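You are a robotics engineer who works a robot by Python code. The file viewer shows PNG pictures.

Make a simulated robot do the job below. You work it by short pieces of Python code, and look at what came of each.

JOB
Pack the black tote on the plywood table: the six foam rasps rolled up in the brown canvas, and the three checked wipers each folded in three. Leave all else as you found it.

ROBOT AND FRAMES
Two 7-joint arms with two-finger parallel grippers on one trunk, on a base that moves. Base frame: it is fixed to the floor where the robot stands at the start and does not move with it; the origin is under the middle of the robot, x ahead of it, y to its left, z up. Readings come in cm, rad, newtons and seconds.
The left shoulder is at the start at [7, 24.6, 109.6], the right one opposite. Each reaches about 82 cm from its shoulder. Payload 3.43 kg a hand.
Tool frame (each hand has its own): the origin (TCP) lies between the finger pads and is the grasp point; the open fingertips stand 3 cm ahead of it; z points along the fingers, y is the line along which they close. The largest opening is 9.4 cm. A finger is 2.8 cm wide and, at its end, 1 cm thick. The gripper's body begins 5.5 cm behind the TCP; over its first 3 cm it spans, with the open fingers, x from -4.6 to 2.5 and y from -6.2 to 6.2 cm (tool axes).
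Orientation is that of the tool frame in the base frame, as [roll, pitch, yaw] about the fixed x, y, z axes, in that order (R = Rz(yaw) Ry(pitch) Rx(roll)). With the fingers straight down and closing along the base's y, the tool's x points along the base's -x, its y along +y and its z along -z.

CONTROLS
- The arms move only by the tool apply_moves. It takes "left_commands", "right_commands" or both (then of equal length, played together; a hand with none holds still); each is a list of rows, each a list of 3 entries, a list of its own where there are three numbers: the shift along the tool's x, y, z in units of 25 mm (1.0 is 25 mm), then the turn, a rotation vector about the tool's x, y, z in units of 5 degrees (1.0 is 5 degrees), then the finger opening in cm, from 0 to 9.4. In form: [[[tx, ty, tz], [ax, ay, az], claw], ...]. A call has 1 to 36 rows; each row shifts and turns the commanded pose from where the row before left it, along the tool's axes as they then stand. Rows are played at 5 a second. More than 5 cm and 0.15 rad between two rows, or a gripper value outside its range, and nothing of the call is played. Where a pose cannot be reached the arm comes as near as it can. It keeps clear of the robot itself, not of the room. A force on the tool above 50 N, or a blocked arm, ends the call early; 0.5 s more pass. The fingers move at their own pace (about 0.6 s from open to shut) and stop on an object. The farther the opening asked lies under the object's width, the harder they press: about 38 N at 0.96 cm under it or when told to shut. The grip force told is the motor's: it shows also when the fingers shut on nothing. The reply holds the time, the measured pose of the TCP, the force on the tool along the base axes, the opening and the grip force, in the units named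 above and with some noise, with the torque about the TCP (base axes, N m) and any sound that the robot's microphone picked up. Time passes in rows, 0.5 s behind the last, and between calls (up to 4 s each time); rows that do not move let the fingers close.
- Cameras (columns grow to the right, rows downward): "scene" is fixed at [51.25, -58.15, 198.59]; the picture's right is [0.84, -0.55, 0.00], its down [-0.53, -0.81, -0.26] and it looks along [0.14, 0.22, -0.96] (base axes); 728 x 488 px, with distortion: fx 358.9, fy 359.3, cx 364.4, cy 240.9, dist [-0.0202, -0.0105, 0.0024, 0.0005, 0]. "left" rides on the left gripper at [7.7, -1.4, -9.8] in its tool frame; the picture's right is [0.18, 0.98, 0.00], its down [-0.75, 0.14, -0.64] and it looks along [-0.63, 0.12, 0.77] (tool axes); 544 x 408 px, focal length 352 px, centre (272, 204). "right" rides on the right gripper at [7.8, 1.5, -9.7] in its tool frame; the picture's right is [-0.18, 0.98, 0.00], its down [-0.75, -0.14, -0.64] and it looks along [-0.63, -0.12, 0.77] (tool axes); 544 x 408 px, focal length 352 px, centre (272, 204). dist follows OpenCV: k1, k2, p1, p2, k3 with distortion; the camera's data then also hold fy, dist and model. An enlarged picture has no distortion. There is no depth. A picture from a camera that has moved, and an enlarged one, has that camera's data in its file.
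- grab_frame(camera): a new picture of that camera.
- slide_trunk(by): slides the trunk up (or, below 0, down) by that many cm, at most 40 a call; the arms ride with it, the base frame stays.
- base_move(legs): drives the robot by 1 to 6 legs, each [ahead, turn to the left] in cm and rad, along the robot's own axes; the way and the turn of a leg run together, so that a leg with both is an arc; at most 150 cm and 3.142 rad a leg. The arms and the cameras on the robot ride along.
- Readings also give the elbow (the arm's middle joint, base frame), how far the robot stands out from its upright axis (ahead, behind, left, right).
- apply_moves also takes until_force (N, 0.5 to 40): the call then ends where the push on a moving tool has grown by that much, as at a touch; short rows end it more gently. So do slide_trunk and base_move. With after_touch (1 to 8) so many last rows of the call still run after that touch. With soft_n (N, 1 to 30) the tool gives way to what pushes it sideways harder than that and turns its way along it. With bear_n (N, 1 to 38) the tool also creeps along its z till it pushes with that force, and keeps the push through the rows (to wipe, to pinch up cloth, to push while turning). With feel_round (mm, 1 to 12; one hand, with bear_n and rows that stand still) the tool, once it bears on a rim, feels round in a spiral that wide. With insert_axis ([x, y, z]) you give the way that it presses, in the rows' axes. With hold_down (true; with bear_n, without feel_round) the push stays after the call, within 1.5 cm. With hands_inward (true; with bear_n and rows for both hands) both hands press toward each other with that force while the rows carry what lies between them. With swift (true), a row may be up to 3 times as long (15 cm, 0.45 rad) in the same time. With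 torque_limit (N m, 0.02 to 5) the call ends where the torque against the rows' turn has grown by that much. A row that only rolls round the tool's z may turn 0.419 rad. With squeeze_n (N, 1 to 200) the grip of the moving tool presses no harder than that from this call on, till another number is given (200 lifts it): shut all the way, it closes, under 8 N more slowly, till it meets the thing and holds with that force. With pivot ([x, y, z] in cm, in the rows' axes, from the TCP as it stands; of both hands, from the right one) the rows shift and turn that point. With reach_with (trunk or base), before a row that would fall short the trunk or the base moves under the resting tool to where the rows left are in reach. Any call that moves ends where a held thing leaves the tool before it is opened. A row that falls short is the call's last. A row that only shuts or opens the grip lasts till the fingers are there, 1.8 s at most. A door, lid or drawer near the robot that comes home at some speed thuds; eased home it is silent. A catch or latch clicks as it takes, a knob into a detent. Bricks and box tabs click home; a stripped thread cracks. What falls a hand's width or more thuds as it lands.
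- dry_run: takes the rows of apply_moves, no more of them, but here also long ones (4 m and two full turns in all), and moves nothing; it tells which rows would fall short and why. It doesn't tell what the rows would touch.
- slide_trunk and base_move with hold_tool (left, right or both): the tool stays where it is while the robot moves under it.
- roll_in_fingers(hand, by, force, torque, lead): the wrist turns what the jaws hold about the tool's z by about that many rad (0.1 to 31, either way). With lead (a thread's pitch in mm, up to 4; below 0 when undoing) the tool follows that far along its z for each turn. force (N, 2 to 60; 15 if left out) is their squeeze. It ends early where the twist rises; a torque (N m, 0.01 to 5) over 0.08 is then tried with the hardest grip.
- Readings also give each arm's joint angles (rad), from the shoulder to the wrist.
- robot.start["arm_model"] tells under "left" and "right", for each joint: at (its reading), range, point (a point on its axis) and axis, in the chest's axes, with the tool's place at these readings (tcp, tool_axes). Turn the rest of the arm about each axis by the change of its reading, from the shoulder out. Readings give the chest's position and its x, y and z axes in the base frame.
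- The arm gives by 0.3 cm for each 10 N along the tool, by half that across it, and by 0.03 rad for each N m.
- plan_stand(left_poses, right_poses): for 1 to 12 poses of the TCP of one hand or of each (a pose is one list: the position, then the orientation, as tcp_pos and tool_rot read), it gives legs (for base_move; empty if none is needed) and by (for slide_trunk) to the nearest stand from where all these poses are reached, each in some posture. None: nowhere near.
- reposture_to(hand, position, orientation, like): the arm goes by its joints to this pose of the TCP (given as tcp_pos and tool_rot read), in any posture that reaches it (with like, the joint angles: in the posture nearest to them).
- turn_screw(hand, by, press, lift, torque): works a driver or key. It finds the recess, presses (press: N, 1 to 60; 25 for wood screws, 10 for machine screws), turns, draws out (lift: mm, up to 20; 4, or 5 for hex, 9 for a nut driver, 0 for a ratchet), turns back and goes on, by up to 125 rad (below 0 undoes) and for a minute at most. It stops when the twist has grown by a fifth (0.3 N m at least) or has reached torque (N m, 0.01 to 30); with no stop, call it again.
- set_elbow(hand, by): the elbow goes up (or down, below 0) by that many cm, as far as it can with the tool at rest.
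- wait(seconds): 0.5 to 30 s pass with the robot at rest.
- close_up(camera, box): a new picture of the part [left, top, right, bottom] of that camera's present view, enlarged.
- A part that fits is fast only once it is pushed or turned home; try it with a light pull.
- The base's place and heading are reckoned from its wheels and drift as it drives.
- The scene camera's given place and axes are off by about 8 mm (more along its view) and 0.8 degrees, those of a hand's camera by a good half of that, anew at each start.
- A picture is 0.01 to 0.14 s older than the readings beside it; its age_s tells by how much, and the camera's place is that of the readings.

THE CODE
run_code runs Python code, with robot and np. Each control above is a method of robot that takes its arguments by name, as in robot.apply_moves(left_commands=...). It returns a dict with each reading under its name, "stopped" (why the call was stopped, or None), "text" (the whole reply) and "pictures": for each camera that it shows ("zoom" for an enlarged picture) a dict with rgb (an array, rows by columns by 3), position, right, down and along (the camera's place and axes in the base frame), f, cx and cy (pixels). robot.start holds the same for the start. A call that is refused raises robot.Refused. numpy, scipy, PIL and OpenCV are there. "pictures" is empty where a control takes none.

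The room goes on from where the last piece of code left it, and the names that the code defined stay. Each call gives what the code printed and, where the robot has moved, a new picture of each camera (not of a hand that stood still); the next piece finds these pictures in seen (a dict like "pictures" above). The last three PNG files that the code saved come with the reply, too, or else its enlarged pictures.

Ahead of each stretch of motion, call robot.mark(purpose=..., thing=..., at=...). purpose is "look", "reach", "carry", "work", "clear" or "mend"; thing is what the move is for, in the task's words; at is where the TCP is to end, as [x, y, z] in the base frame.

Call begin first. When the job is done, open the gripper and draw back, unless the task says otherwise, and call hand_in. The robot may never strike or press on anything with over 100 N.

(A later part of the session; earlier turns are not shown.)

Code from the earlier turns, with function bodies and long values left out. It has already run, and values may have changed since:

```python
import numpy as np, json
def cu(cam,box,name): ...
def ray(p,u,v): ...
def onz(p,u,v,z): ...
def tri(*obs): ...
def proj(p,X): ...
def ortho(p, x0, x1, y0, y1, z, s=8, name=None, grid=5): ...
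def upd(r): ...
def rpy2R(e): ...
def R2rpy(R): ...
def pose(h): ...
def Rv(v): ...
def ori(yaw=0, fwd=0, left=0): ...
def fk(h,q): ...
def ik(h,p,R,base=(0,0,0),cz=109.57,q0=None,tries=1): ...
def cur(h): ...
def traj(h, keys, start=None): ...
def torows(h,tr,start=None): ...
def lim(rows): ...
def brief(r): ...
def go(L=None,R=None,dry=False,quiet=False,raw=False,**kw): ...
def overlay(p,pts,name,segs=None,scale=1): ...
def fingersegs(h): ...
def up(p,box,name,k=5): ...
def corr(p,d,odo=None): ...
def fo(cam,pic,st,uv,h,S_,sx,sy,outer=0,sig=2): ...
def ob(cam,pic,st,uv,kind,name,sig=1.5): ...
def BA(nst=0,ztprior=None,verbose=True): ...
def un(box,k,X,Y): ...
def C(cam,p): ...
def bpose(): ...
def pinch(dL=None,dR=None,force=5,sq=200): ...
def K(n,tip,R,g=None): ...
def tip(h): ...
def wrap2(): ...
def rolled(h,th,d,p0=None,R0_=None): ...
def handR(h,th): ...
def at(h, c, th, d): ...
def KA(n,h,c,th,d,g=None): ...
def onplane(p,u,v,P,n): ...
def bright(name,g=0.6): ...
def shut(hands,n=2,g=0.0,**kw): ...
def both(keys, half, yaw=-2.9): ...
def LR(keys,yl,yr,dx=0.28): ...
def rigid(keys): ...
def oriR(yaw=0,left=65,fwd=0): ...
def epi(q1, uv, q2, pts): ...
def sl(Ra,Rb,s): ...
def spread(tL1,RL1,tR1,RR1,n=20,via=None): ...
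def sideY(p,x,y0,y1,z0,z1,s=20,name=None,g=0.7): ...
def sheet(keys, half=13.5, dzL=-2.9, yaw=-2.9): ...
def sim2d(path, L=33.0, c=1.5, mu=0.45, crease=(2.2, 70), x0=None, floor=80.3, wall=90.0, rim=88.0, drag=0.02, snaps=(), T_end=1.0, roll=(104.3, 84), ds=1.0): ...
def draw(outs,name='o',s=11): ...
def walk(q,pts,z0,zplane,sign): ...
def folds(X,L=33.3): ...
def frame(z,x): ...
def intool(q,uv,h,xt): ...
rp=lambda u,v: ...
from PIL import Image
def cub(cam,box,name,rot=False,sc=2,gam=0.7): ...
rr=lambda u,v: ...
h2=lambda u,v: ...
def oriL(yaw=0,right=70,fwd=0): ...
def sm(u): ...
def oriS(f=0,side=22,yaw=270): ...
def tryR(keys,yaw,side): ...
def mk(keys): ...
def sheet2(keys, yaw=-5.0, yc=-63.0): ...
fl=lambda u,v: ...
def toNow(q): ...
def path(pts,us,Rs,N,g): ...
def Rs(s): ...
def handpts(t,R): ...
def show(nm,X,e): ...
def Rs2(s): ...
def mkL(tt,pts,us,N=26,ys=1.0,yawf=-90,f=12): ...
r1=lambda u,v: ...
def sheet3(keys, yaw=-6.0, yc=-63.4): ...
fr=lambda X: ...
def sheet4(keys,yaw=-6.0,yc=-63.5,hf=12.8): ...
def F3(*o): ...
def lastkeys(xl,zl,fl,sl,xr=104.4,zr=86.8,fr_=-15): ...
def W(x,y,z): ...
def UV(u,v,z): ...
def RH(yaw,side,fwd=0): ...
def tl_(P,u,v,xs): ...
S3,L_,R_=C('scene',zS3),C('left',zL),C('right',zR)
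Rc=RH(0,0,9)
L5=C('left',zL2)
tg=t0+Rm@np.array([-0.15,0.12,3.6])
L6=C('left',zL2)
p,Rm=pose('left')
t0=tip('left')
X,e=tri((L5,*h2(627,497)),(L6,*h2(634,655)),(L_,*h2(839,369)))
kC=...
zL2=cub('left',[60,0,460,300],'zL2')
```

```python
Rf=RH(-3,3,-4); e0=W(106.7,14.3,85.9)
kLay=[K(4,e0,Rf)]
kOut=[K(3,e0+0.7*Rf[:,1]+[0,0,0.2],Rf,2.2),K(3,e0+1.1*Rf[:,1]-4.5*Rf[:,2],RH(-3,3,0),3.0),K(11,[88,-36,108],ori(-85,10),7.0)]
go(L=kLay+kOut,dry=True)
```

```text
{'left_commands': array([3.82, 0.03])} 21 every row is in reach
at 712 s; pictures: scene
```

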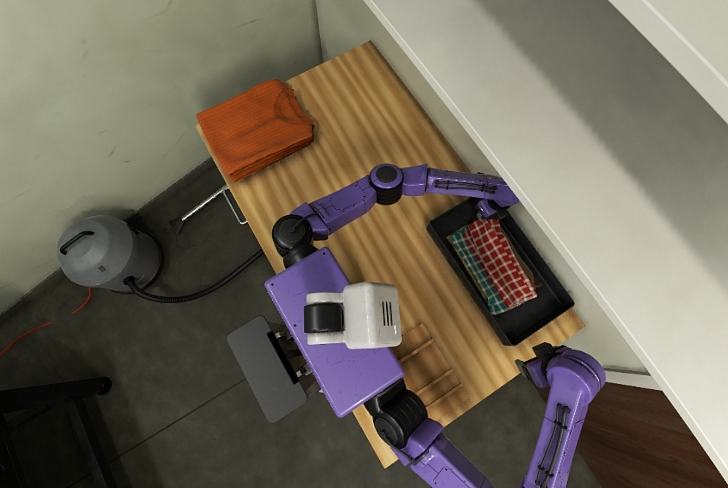

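```python
r=go(L=kLay)
zS2=cub('scene',[440,205,560,325],'zS2'); zL2=cub('left',[60,0,460,300],'zL2'); print(fr(tip('left')))
```

```text
t 713.6 stopped: None
  left [108.21, -48.97, 88.76] [-3.086, 0.047, 1.414] F [-0.9, -0.1, 0.6] w 0.19 25.4 q [1.459, 0.009, 1.817, 0.571, -1.103, -2.011, -0.49]
  right [83.22, -85.98, 112.05] [-2.967, 0.033, -1.74] F [-0.2, 0.6, -0.4] w 6.98 0.1 q [2.498, 1.297, 1.22, 2.056, -0.398, -2.265, 0.164]
  ["left joints allow a turn about the tool's z of: [2.443, -3.491]"]
zS2 (485, 728, 3)
zL2 (408, 544, 3)
[106.5  14.2  85.8]
at 714 s; pictures: scene, left, zS2.png, zL2.png
```

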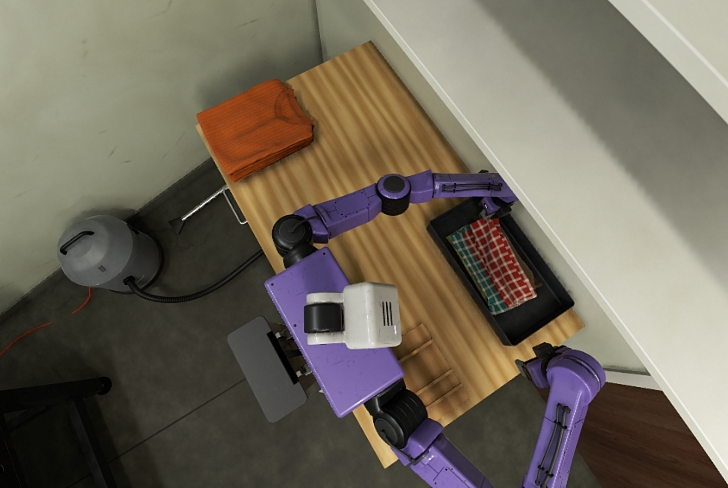

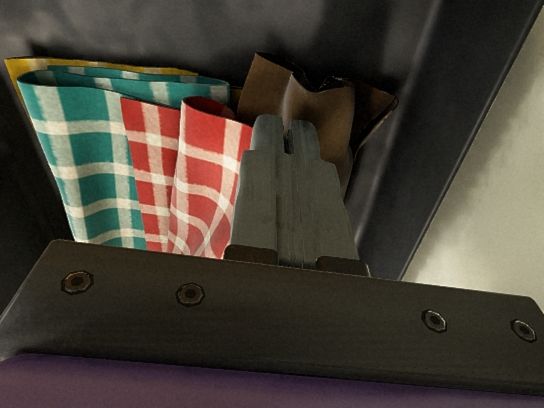

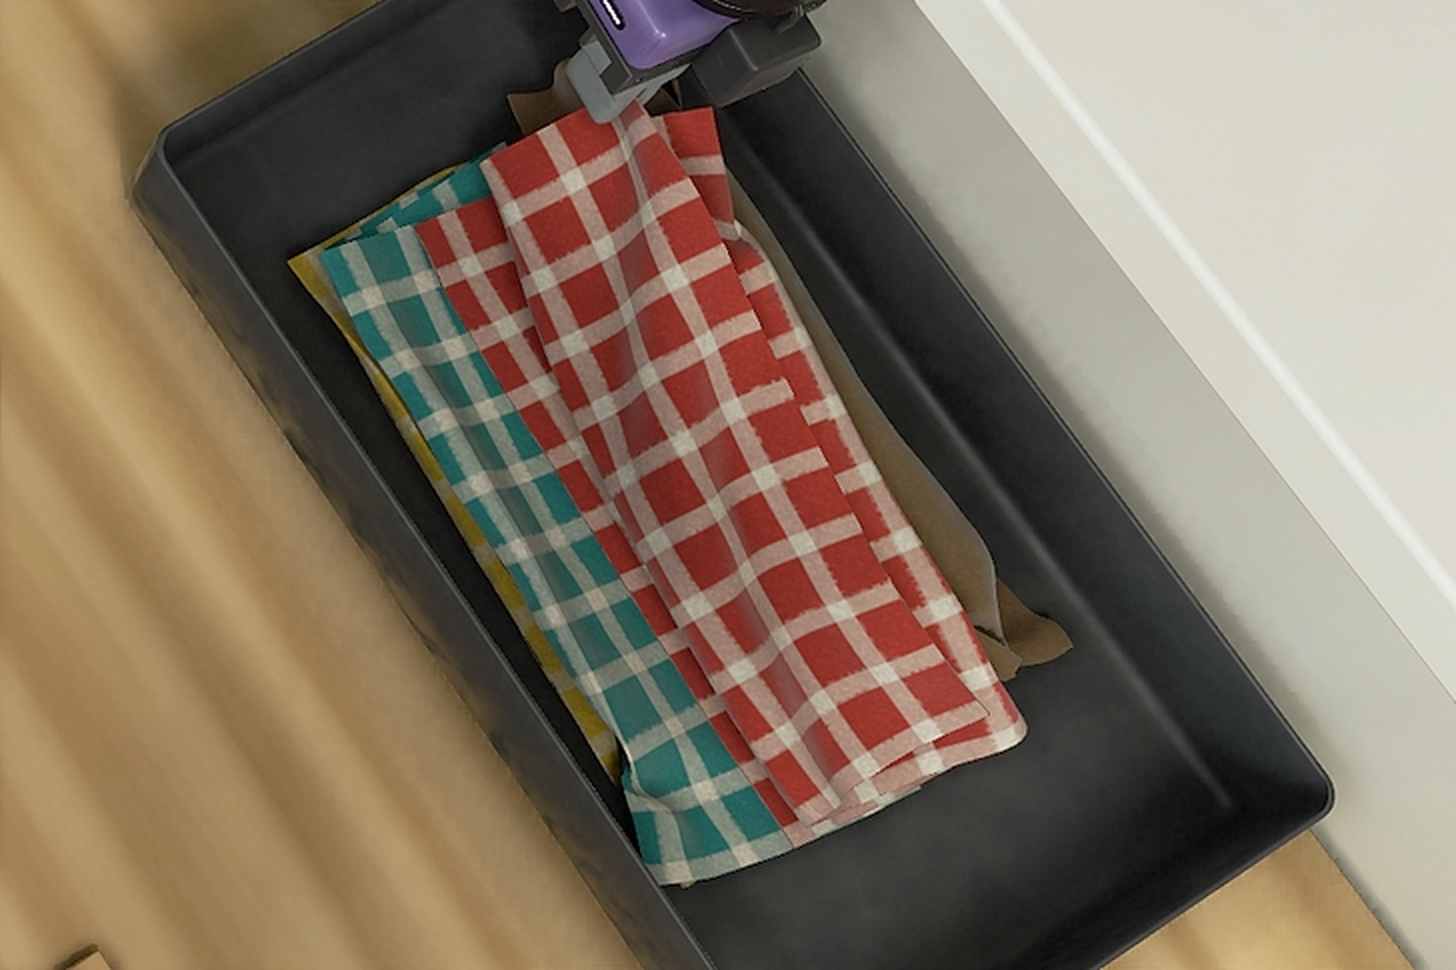

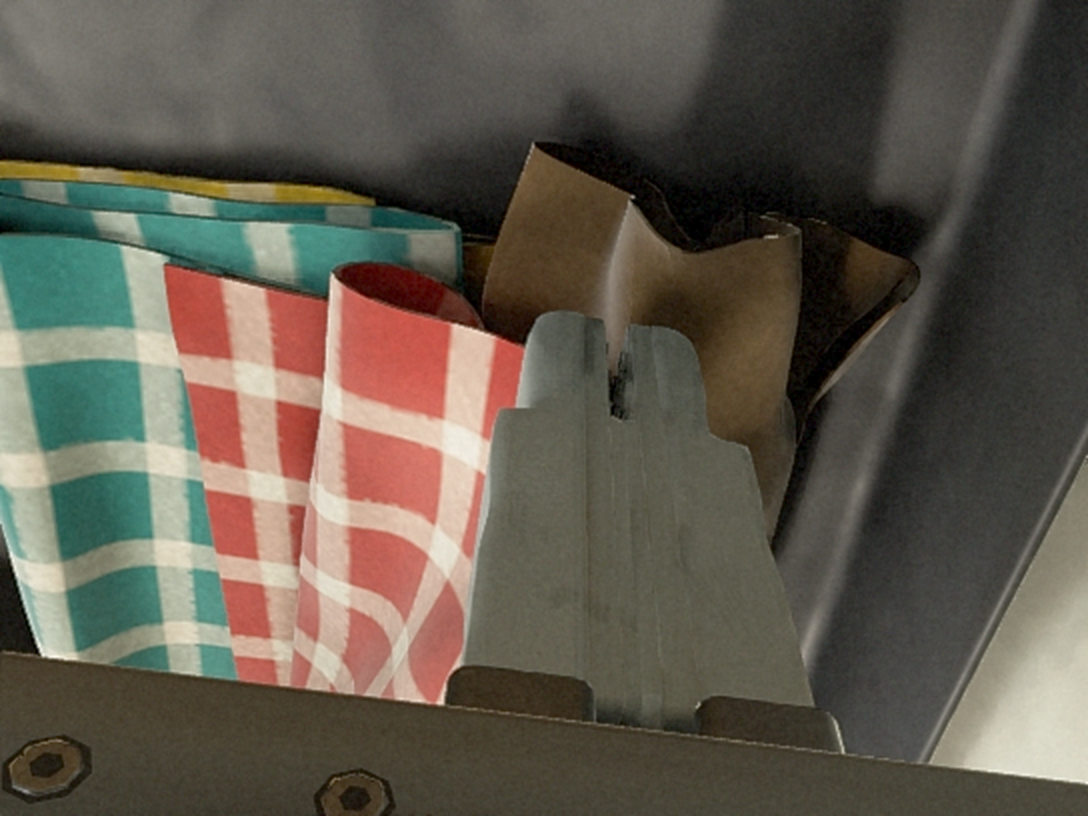

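```python
robot.mark(purpose='clear',thing='black tote',at=[87.5,-36,111])
r=go(L=kOut)
zS2=cub('scene',[440,205,560,325],'zS2'); zL=cub('left',[170,90,370,250],'zL',gam=0.8); zR=cub('right',[130,70,330,280],'zR',gam=1.1)
```

```text
t 717.5 stopped: None
  left [86.94, -36.11, 110.63] [2.958, 0.017, 1.653] F [0.2, -0.2, 0.3] w 7.0 0.1 q [1.943, 0.941, 1.754, 2.012, -0.48, -2.302, 0.494]
  right [83.21, -85.95, 112.06] [-2.969, 0.033, -1.74] F [0.5, 0.5, -0.8] w 6.98 0.0 q [2.496, 1.297, 1.22, 2.056, -0.398, -2.265, 0.162]
  ["left joints allow a turn about the tool's z of: [3.84, -3.142]"]
zS2 (485, 728, 3)
zL (408, 544, 3)
zR (408, 544, 3)
at 718 s; pictures: scene, left, zS2.png, zL.png, zR.png
```

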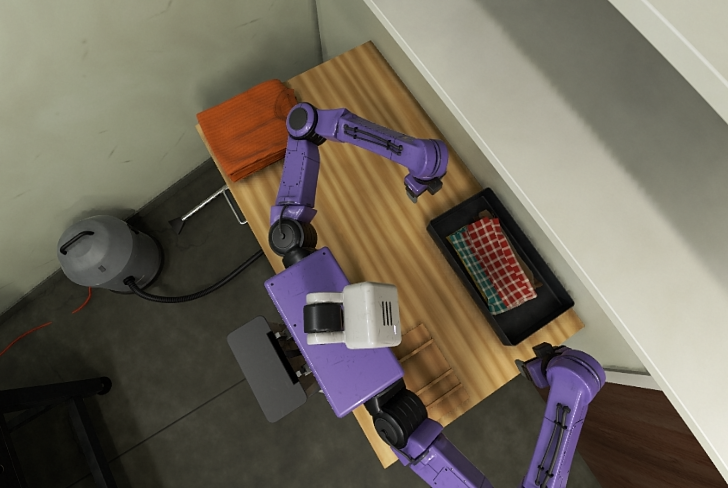

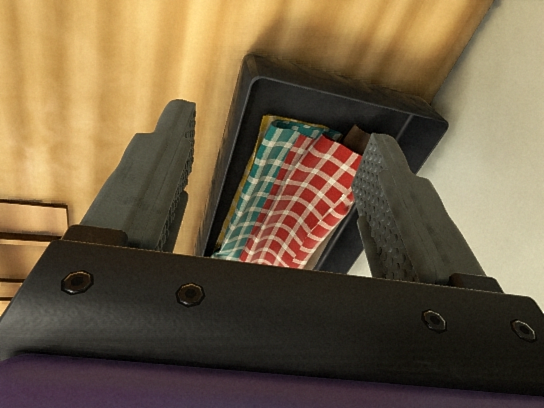

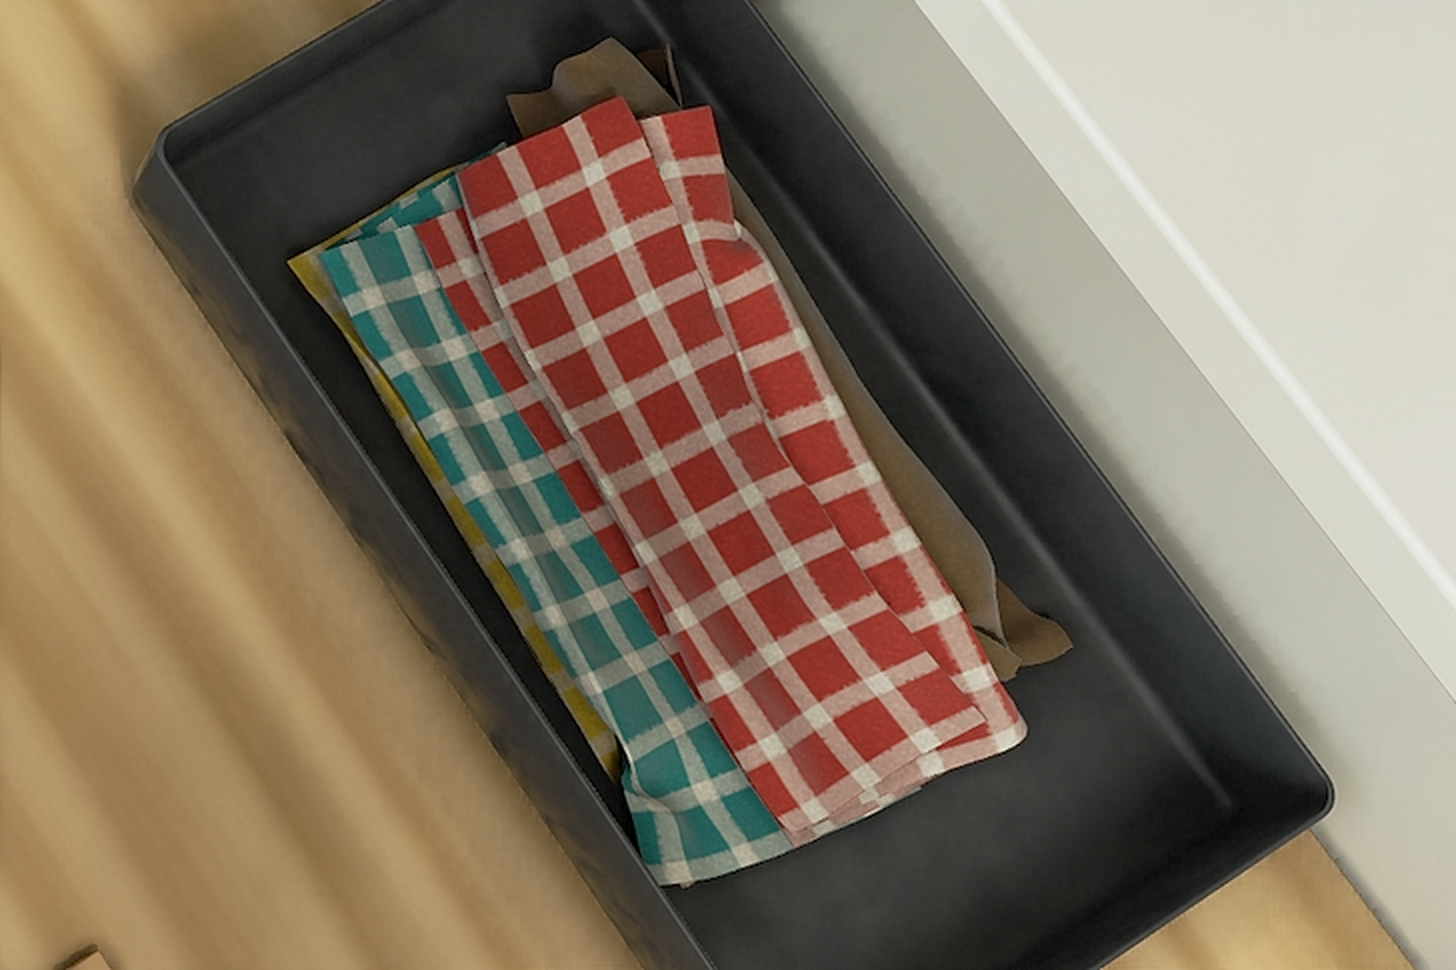

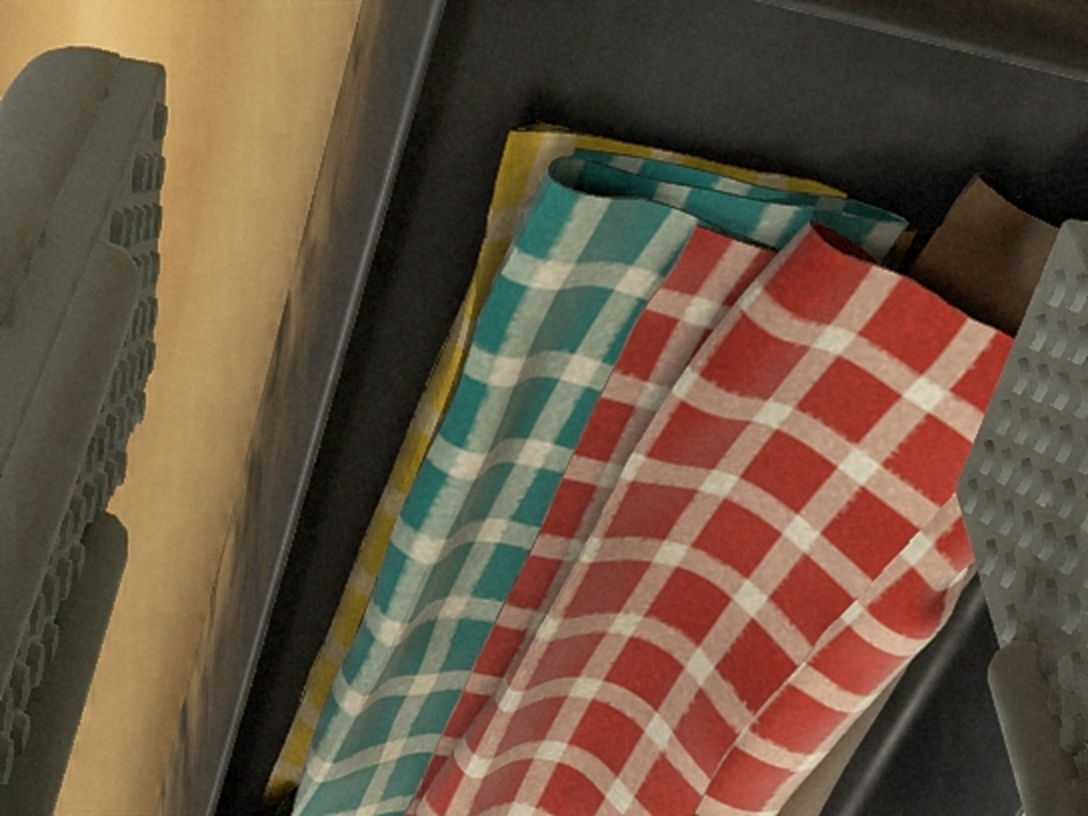

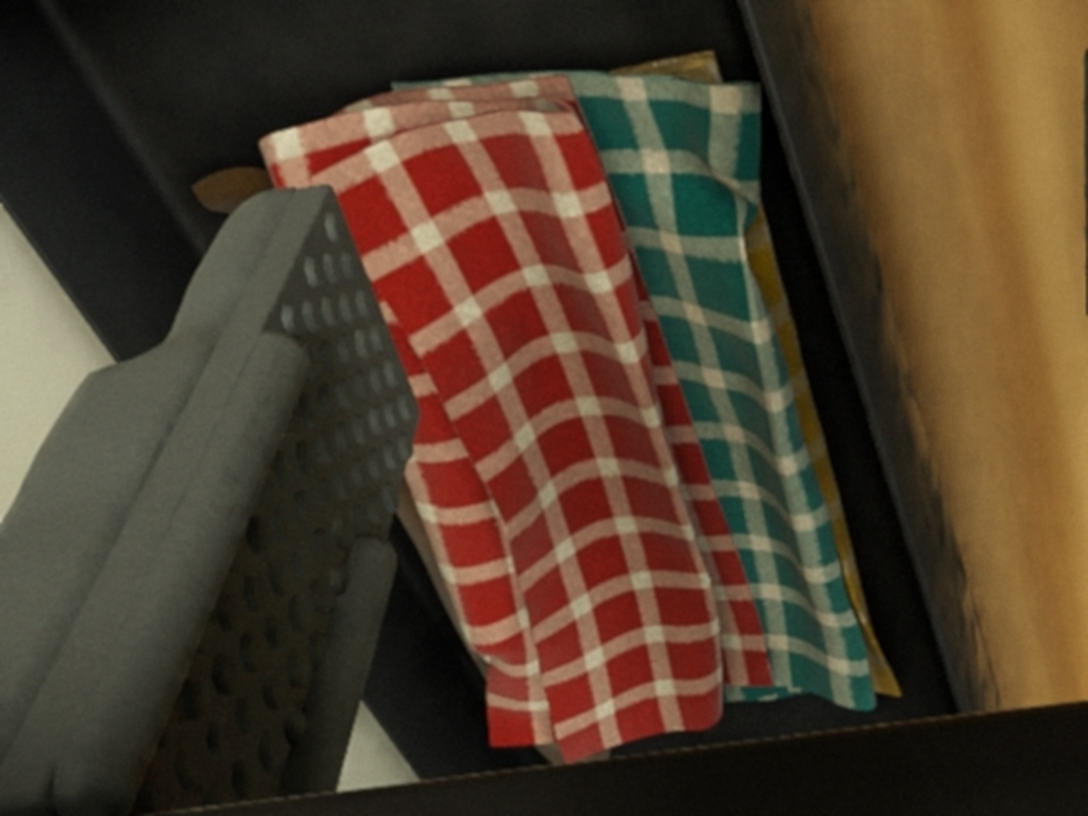

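```python
S,R_=C('scene',zS2),C('right',zR)
for n,a,b in (('far corner L',(712,107),(490,747)),('top corner L',(622,97),(568,762)),('nearfold L',(457,173),(720,720)),('free L',(418,226),(772,687)),('free R',(790,847),(570,78)),('far R',(1027,735),(260,143)),('top s30 r2',(882,683),(427,237)),('top s30 r6',(713,432),(568,550))):
    print(n,F3((S,*h2(*a)),(R_,*h2(*b))))
now=robot.grab_frame(camera='scene')['pictures']['scene']['rgb']; st=robot.start['pictures']['scene']['rgb']
Image.fromarray(np.hstack([st,now])).save('cmp.png')
```

```text
far corner L ([109.8, 10.8, 86.6], [0.13, 0.13])
top corner L ([107.1, 13.2, 85.9], [0.16, 0.16])
nearfold L ([100.5, 14.6, 83.2], [0.05, 0.05])
free L ([98.1, 13.7, 82.4], [0.15, 0.15])
free R ([97.8, -14.7, 82.4], [0.05, 0.05])
far R ([107.9, -16.2, 84.2], [0.11, 0.11])
top s30 r2 ([104.0, -11.5, 83.7], [0.16, 0.16])
top s30 r6 ([102.2, 0.2, 86.8], [0.18, 0.18])
at 718 s; pictures: cmp.png
```

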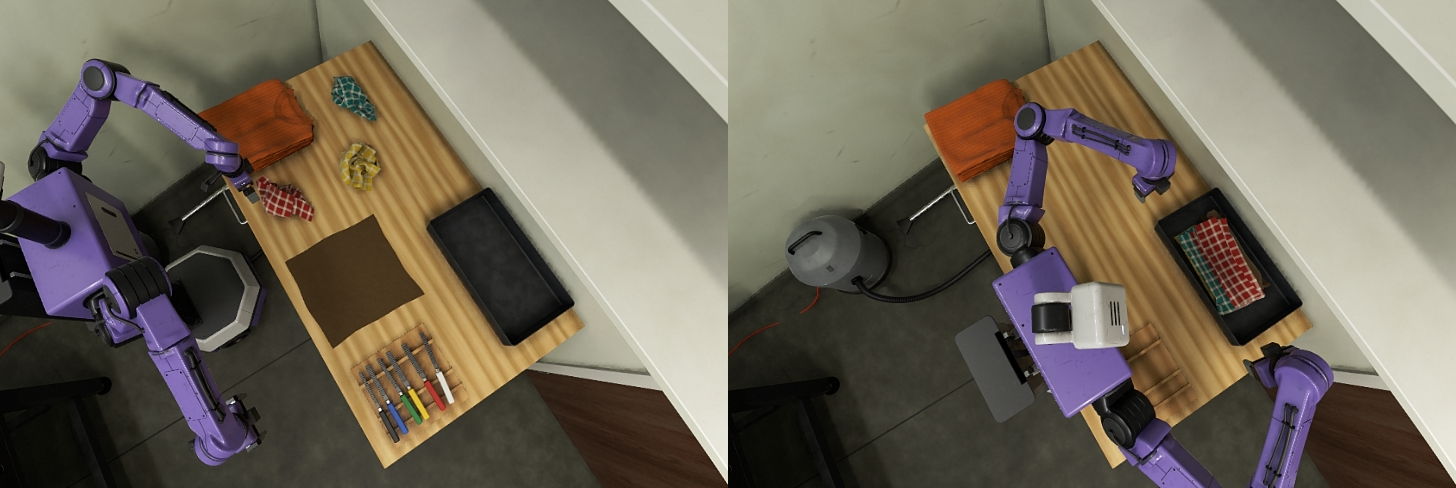

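Request:
hand_in()

```text
Handed in.
```

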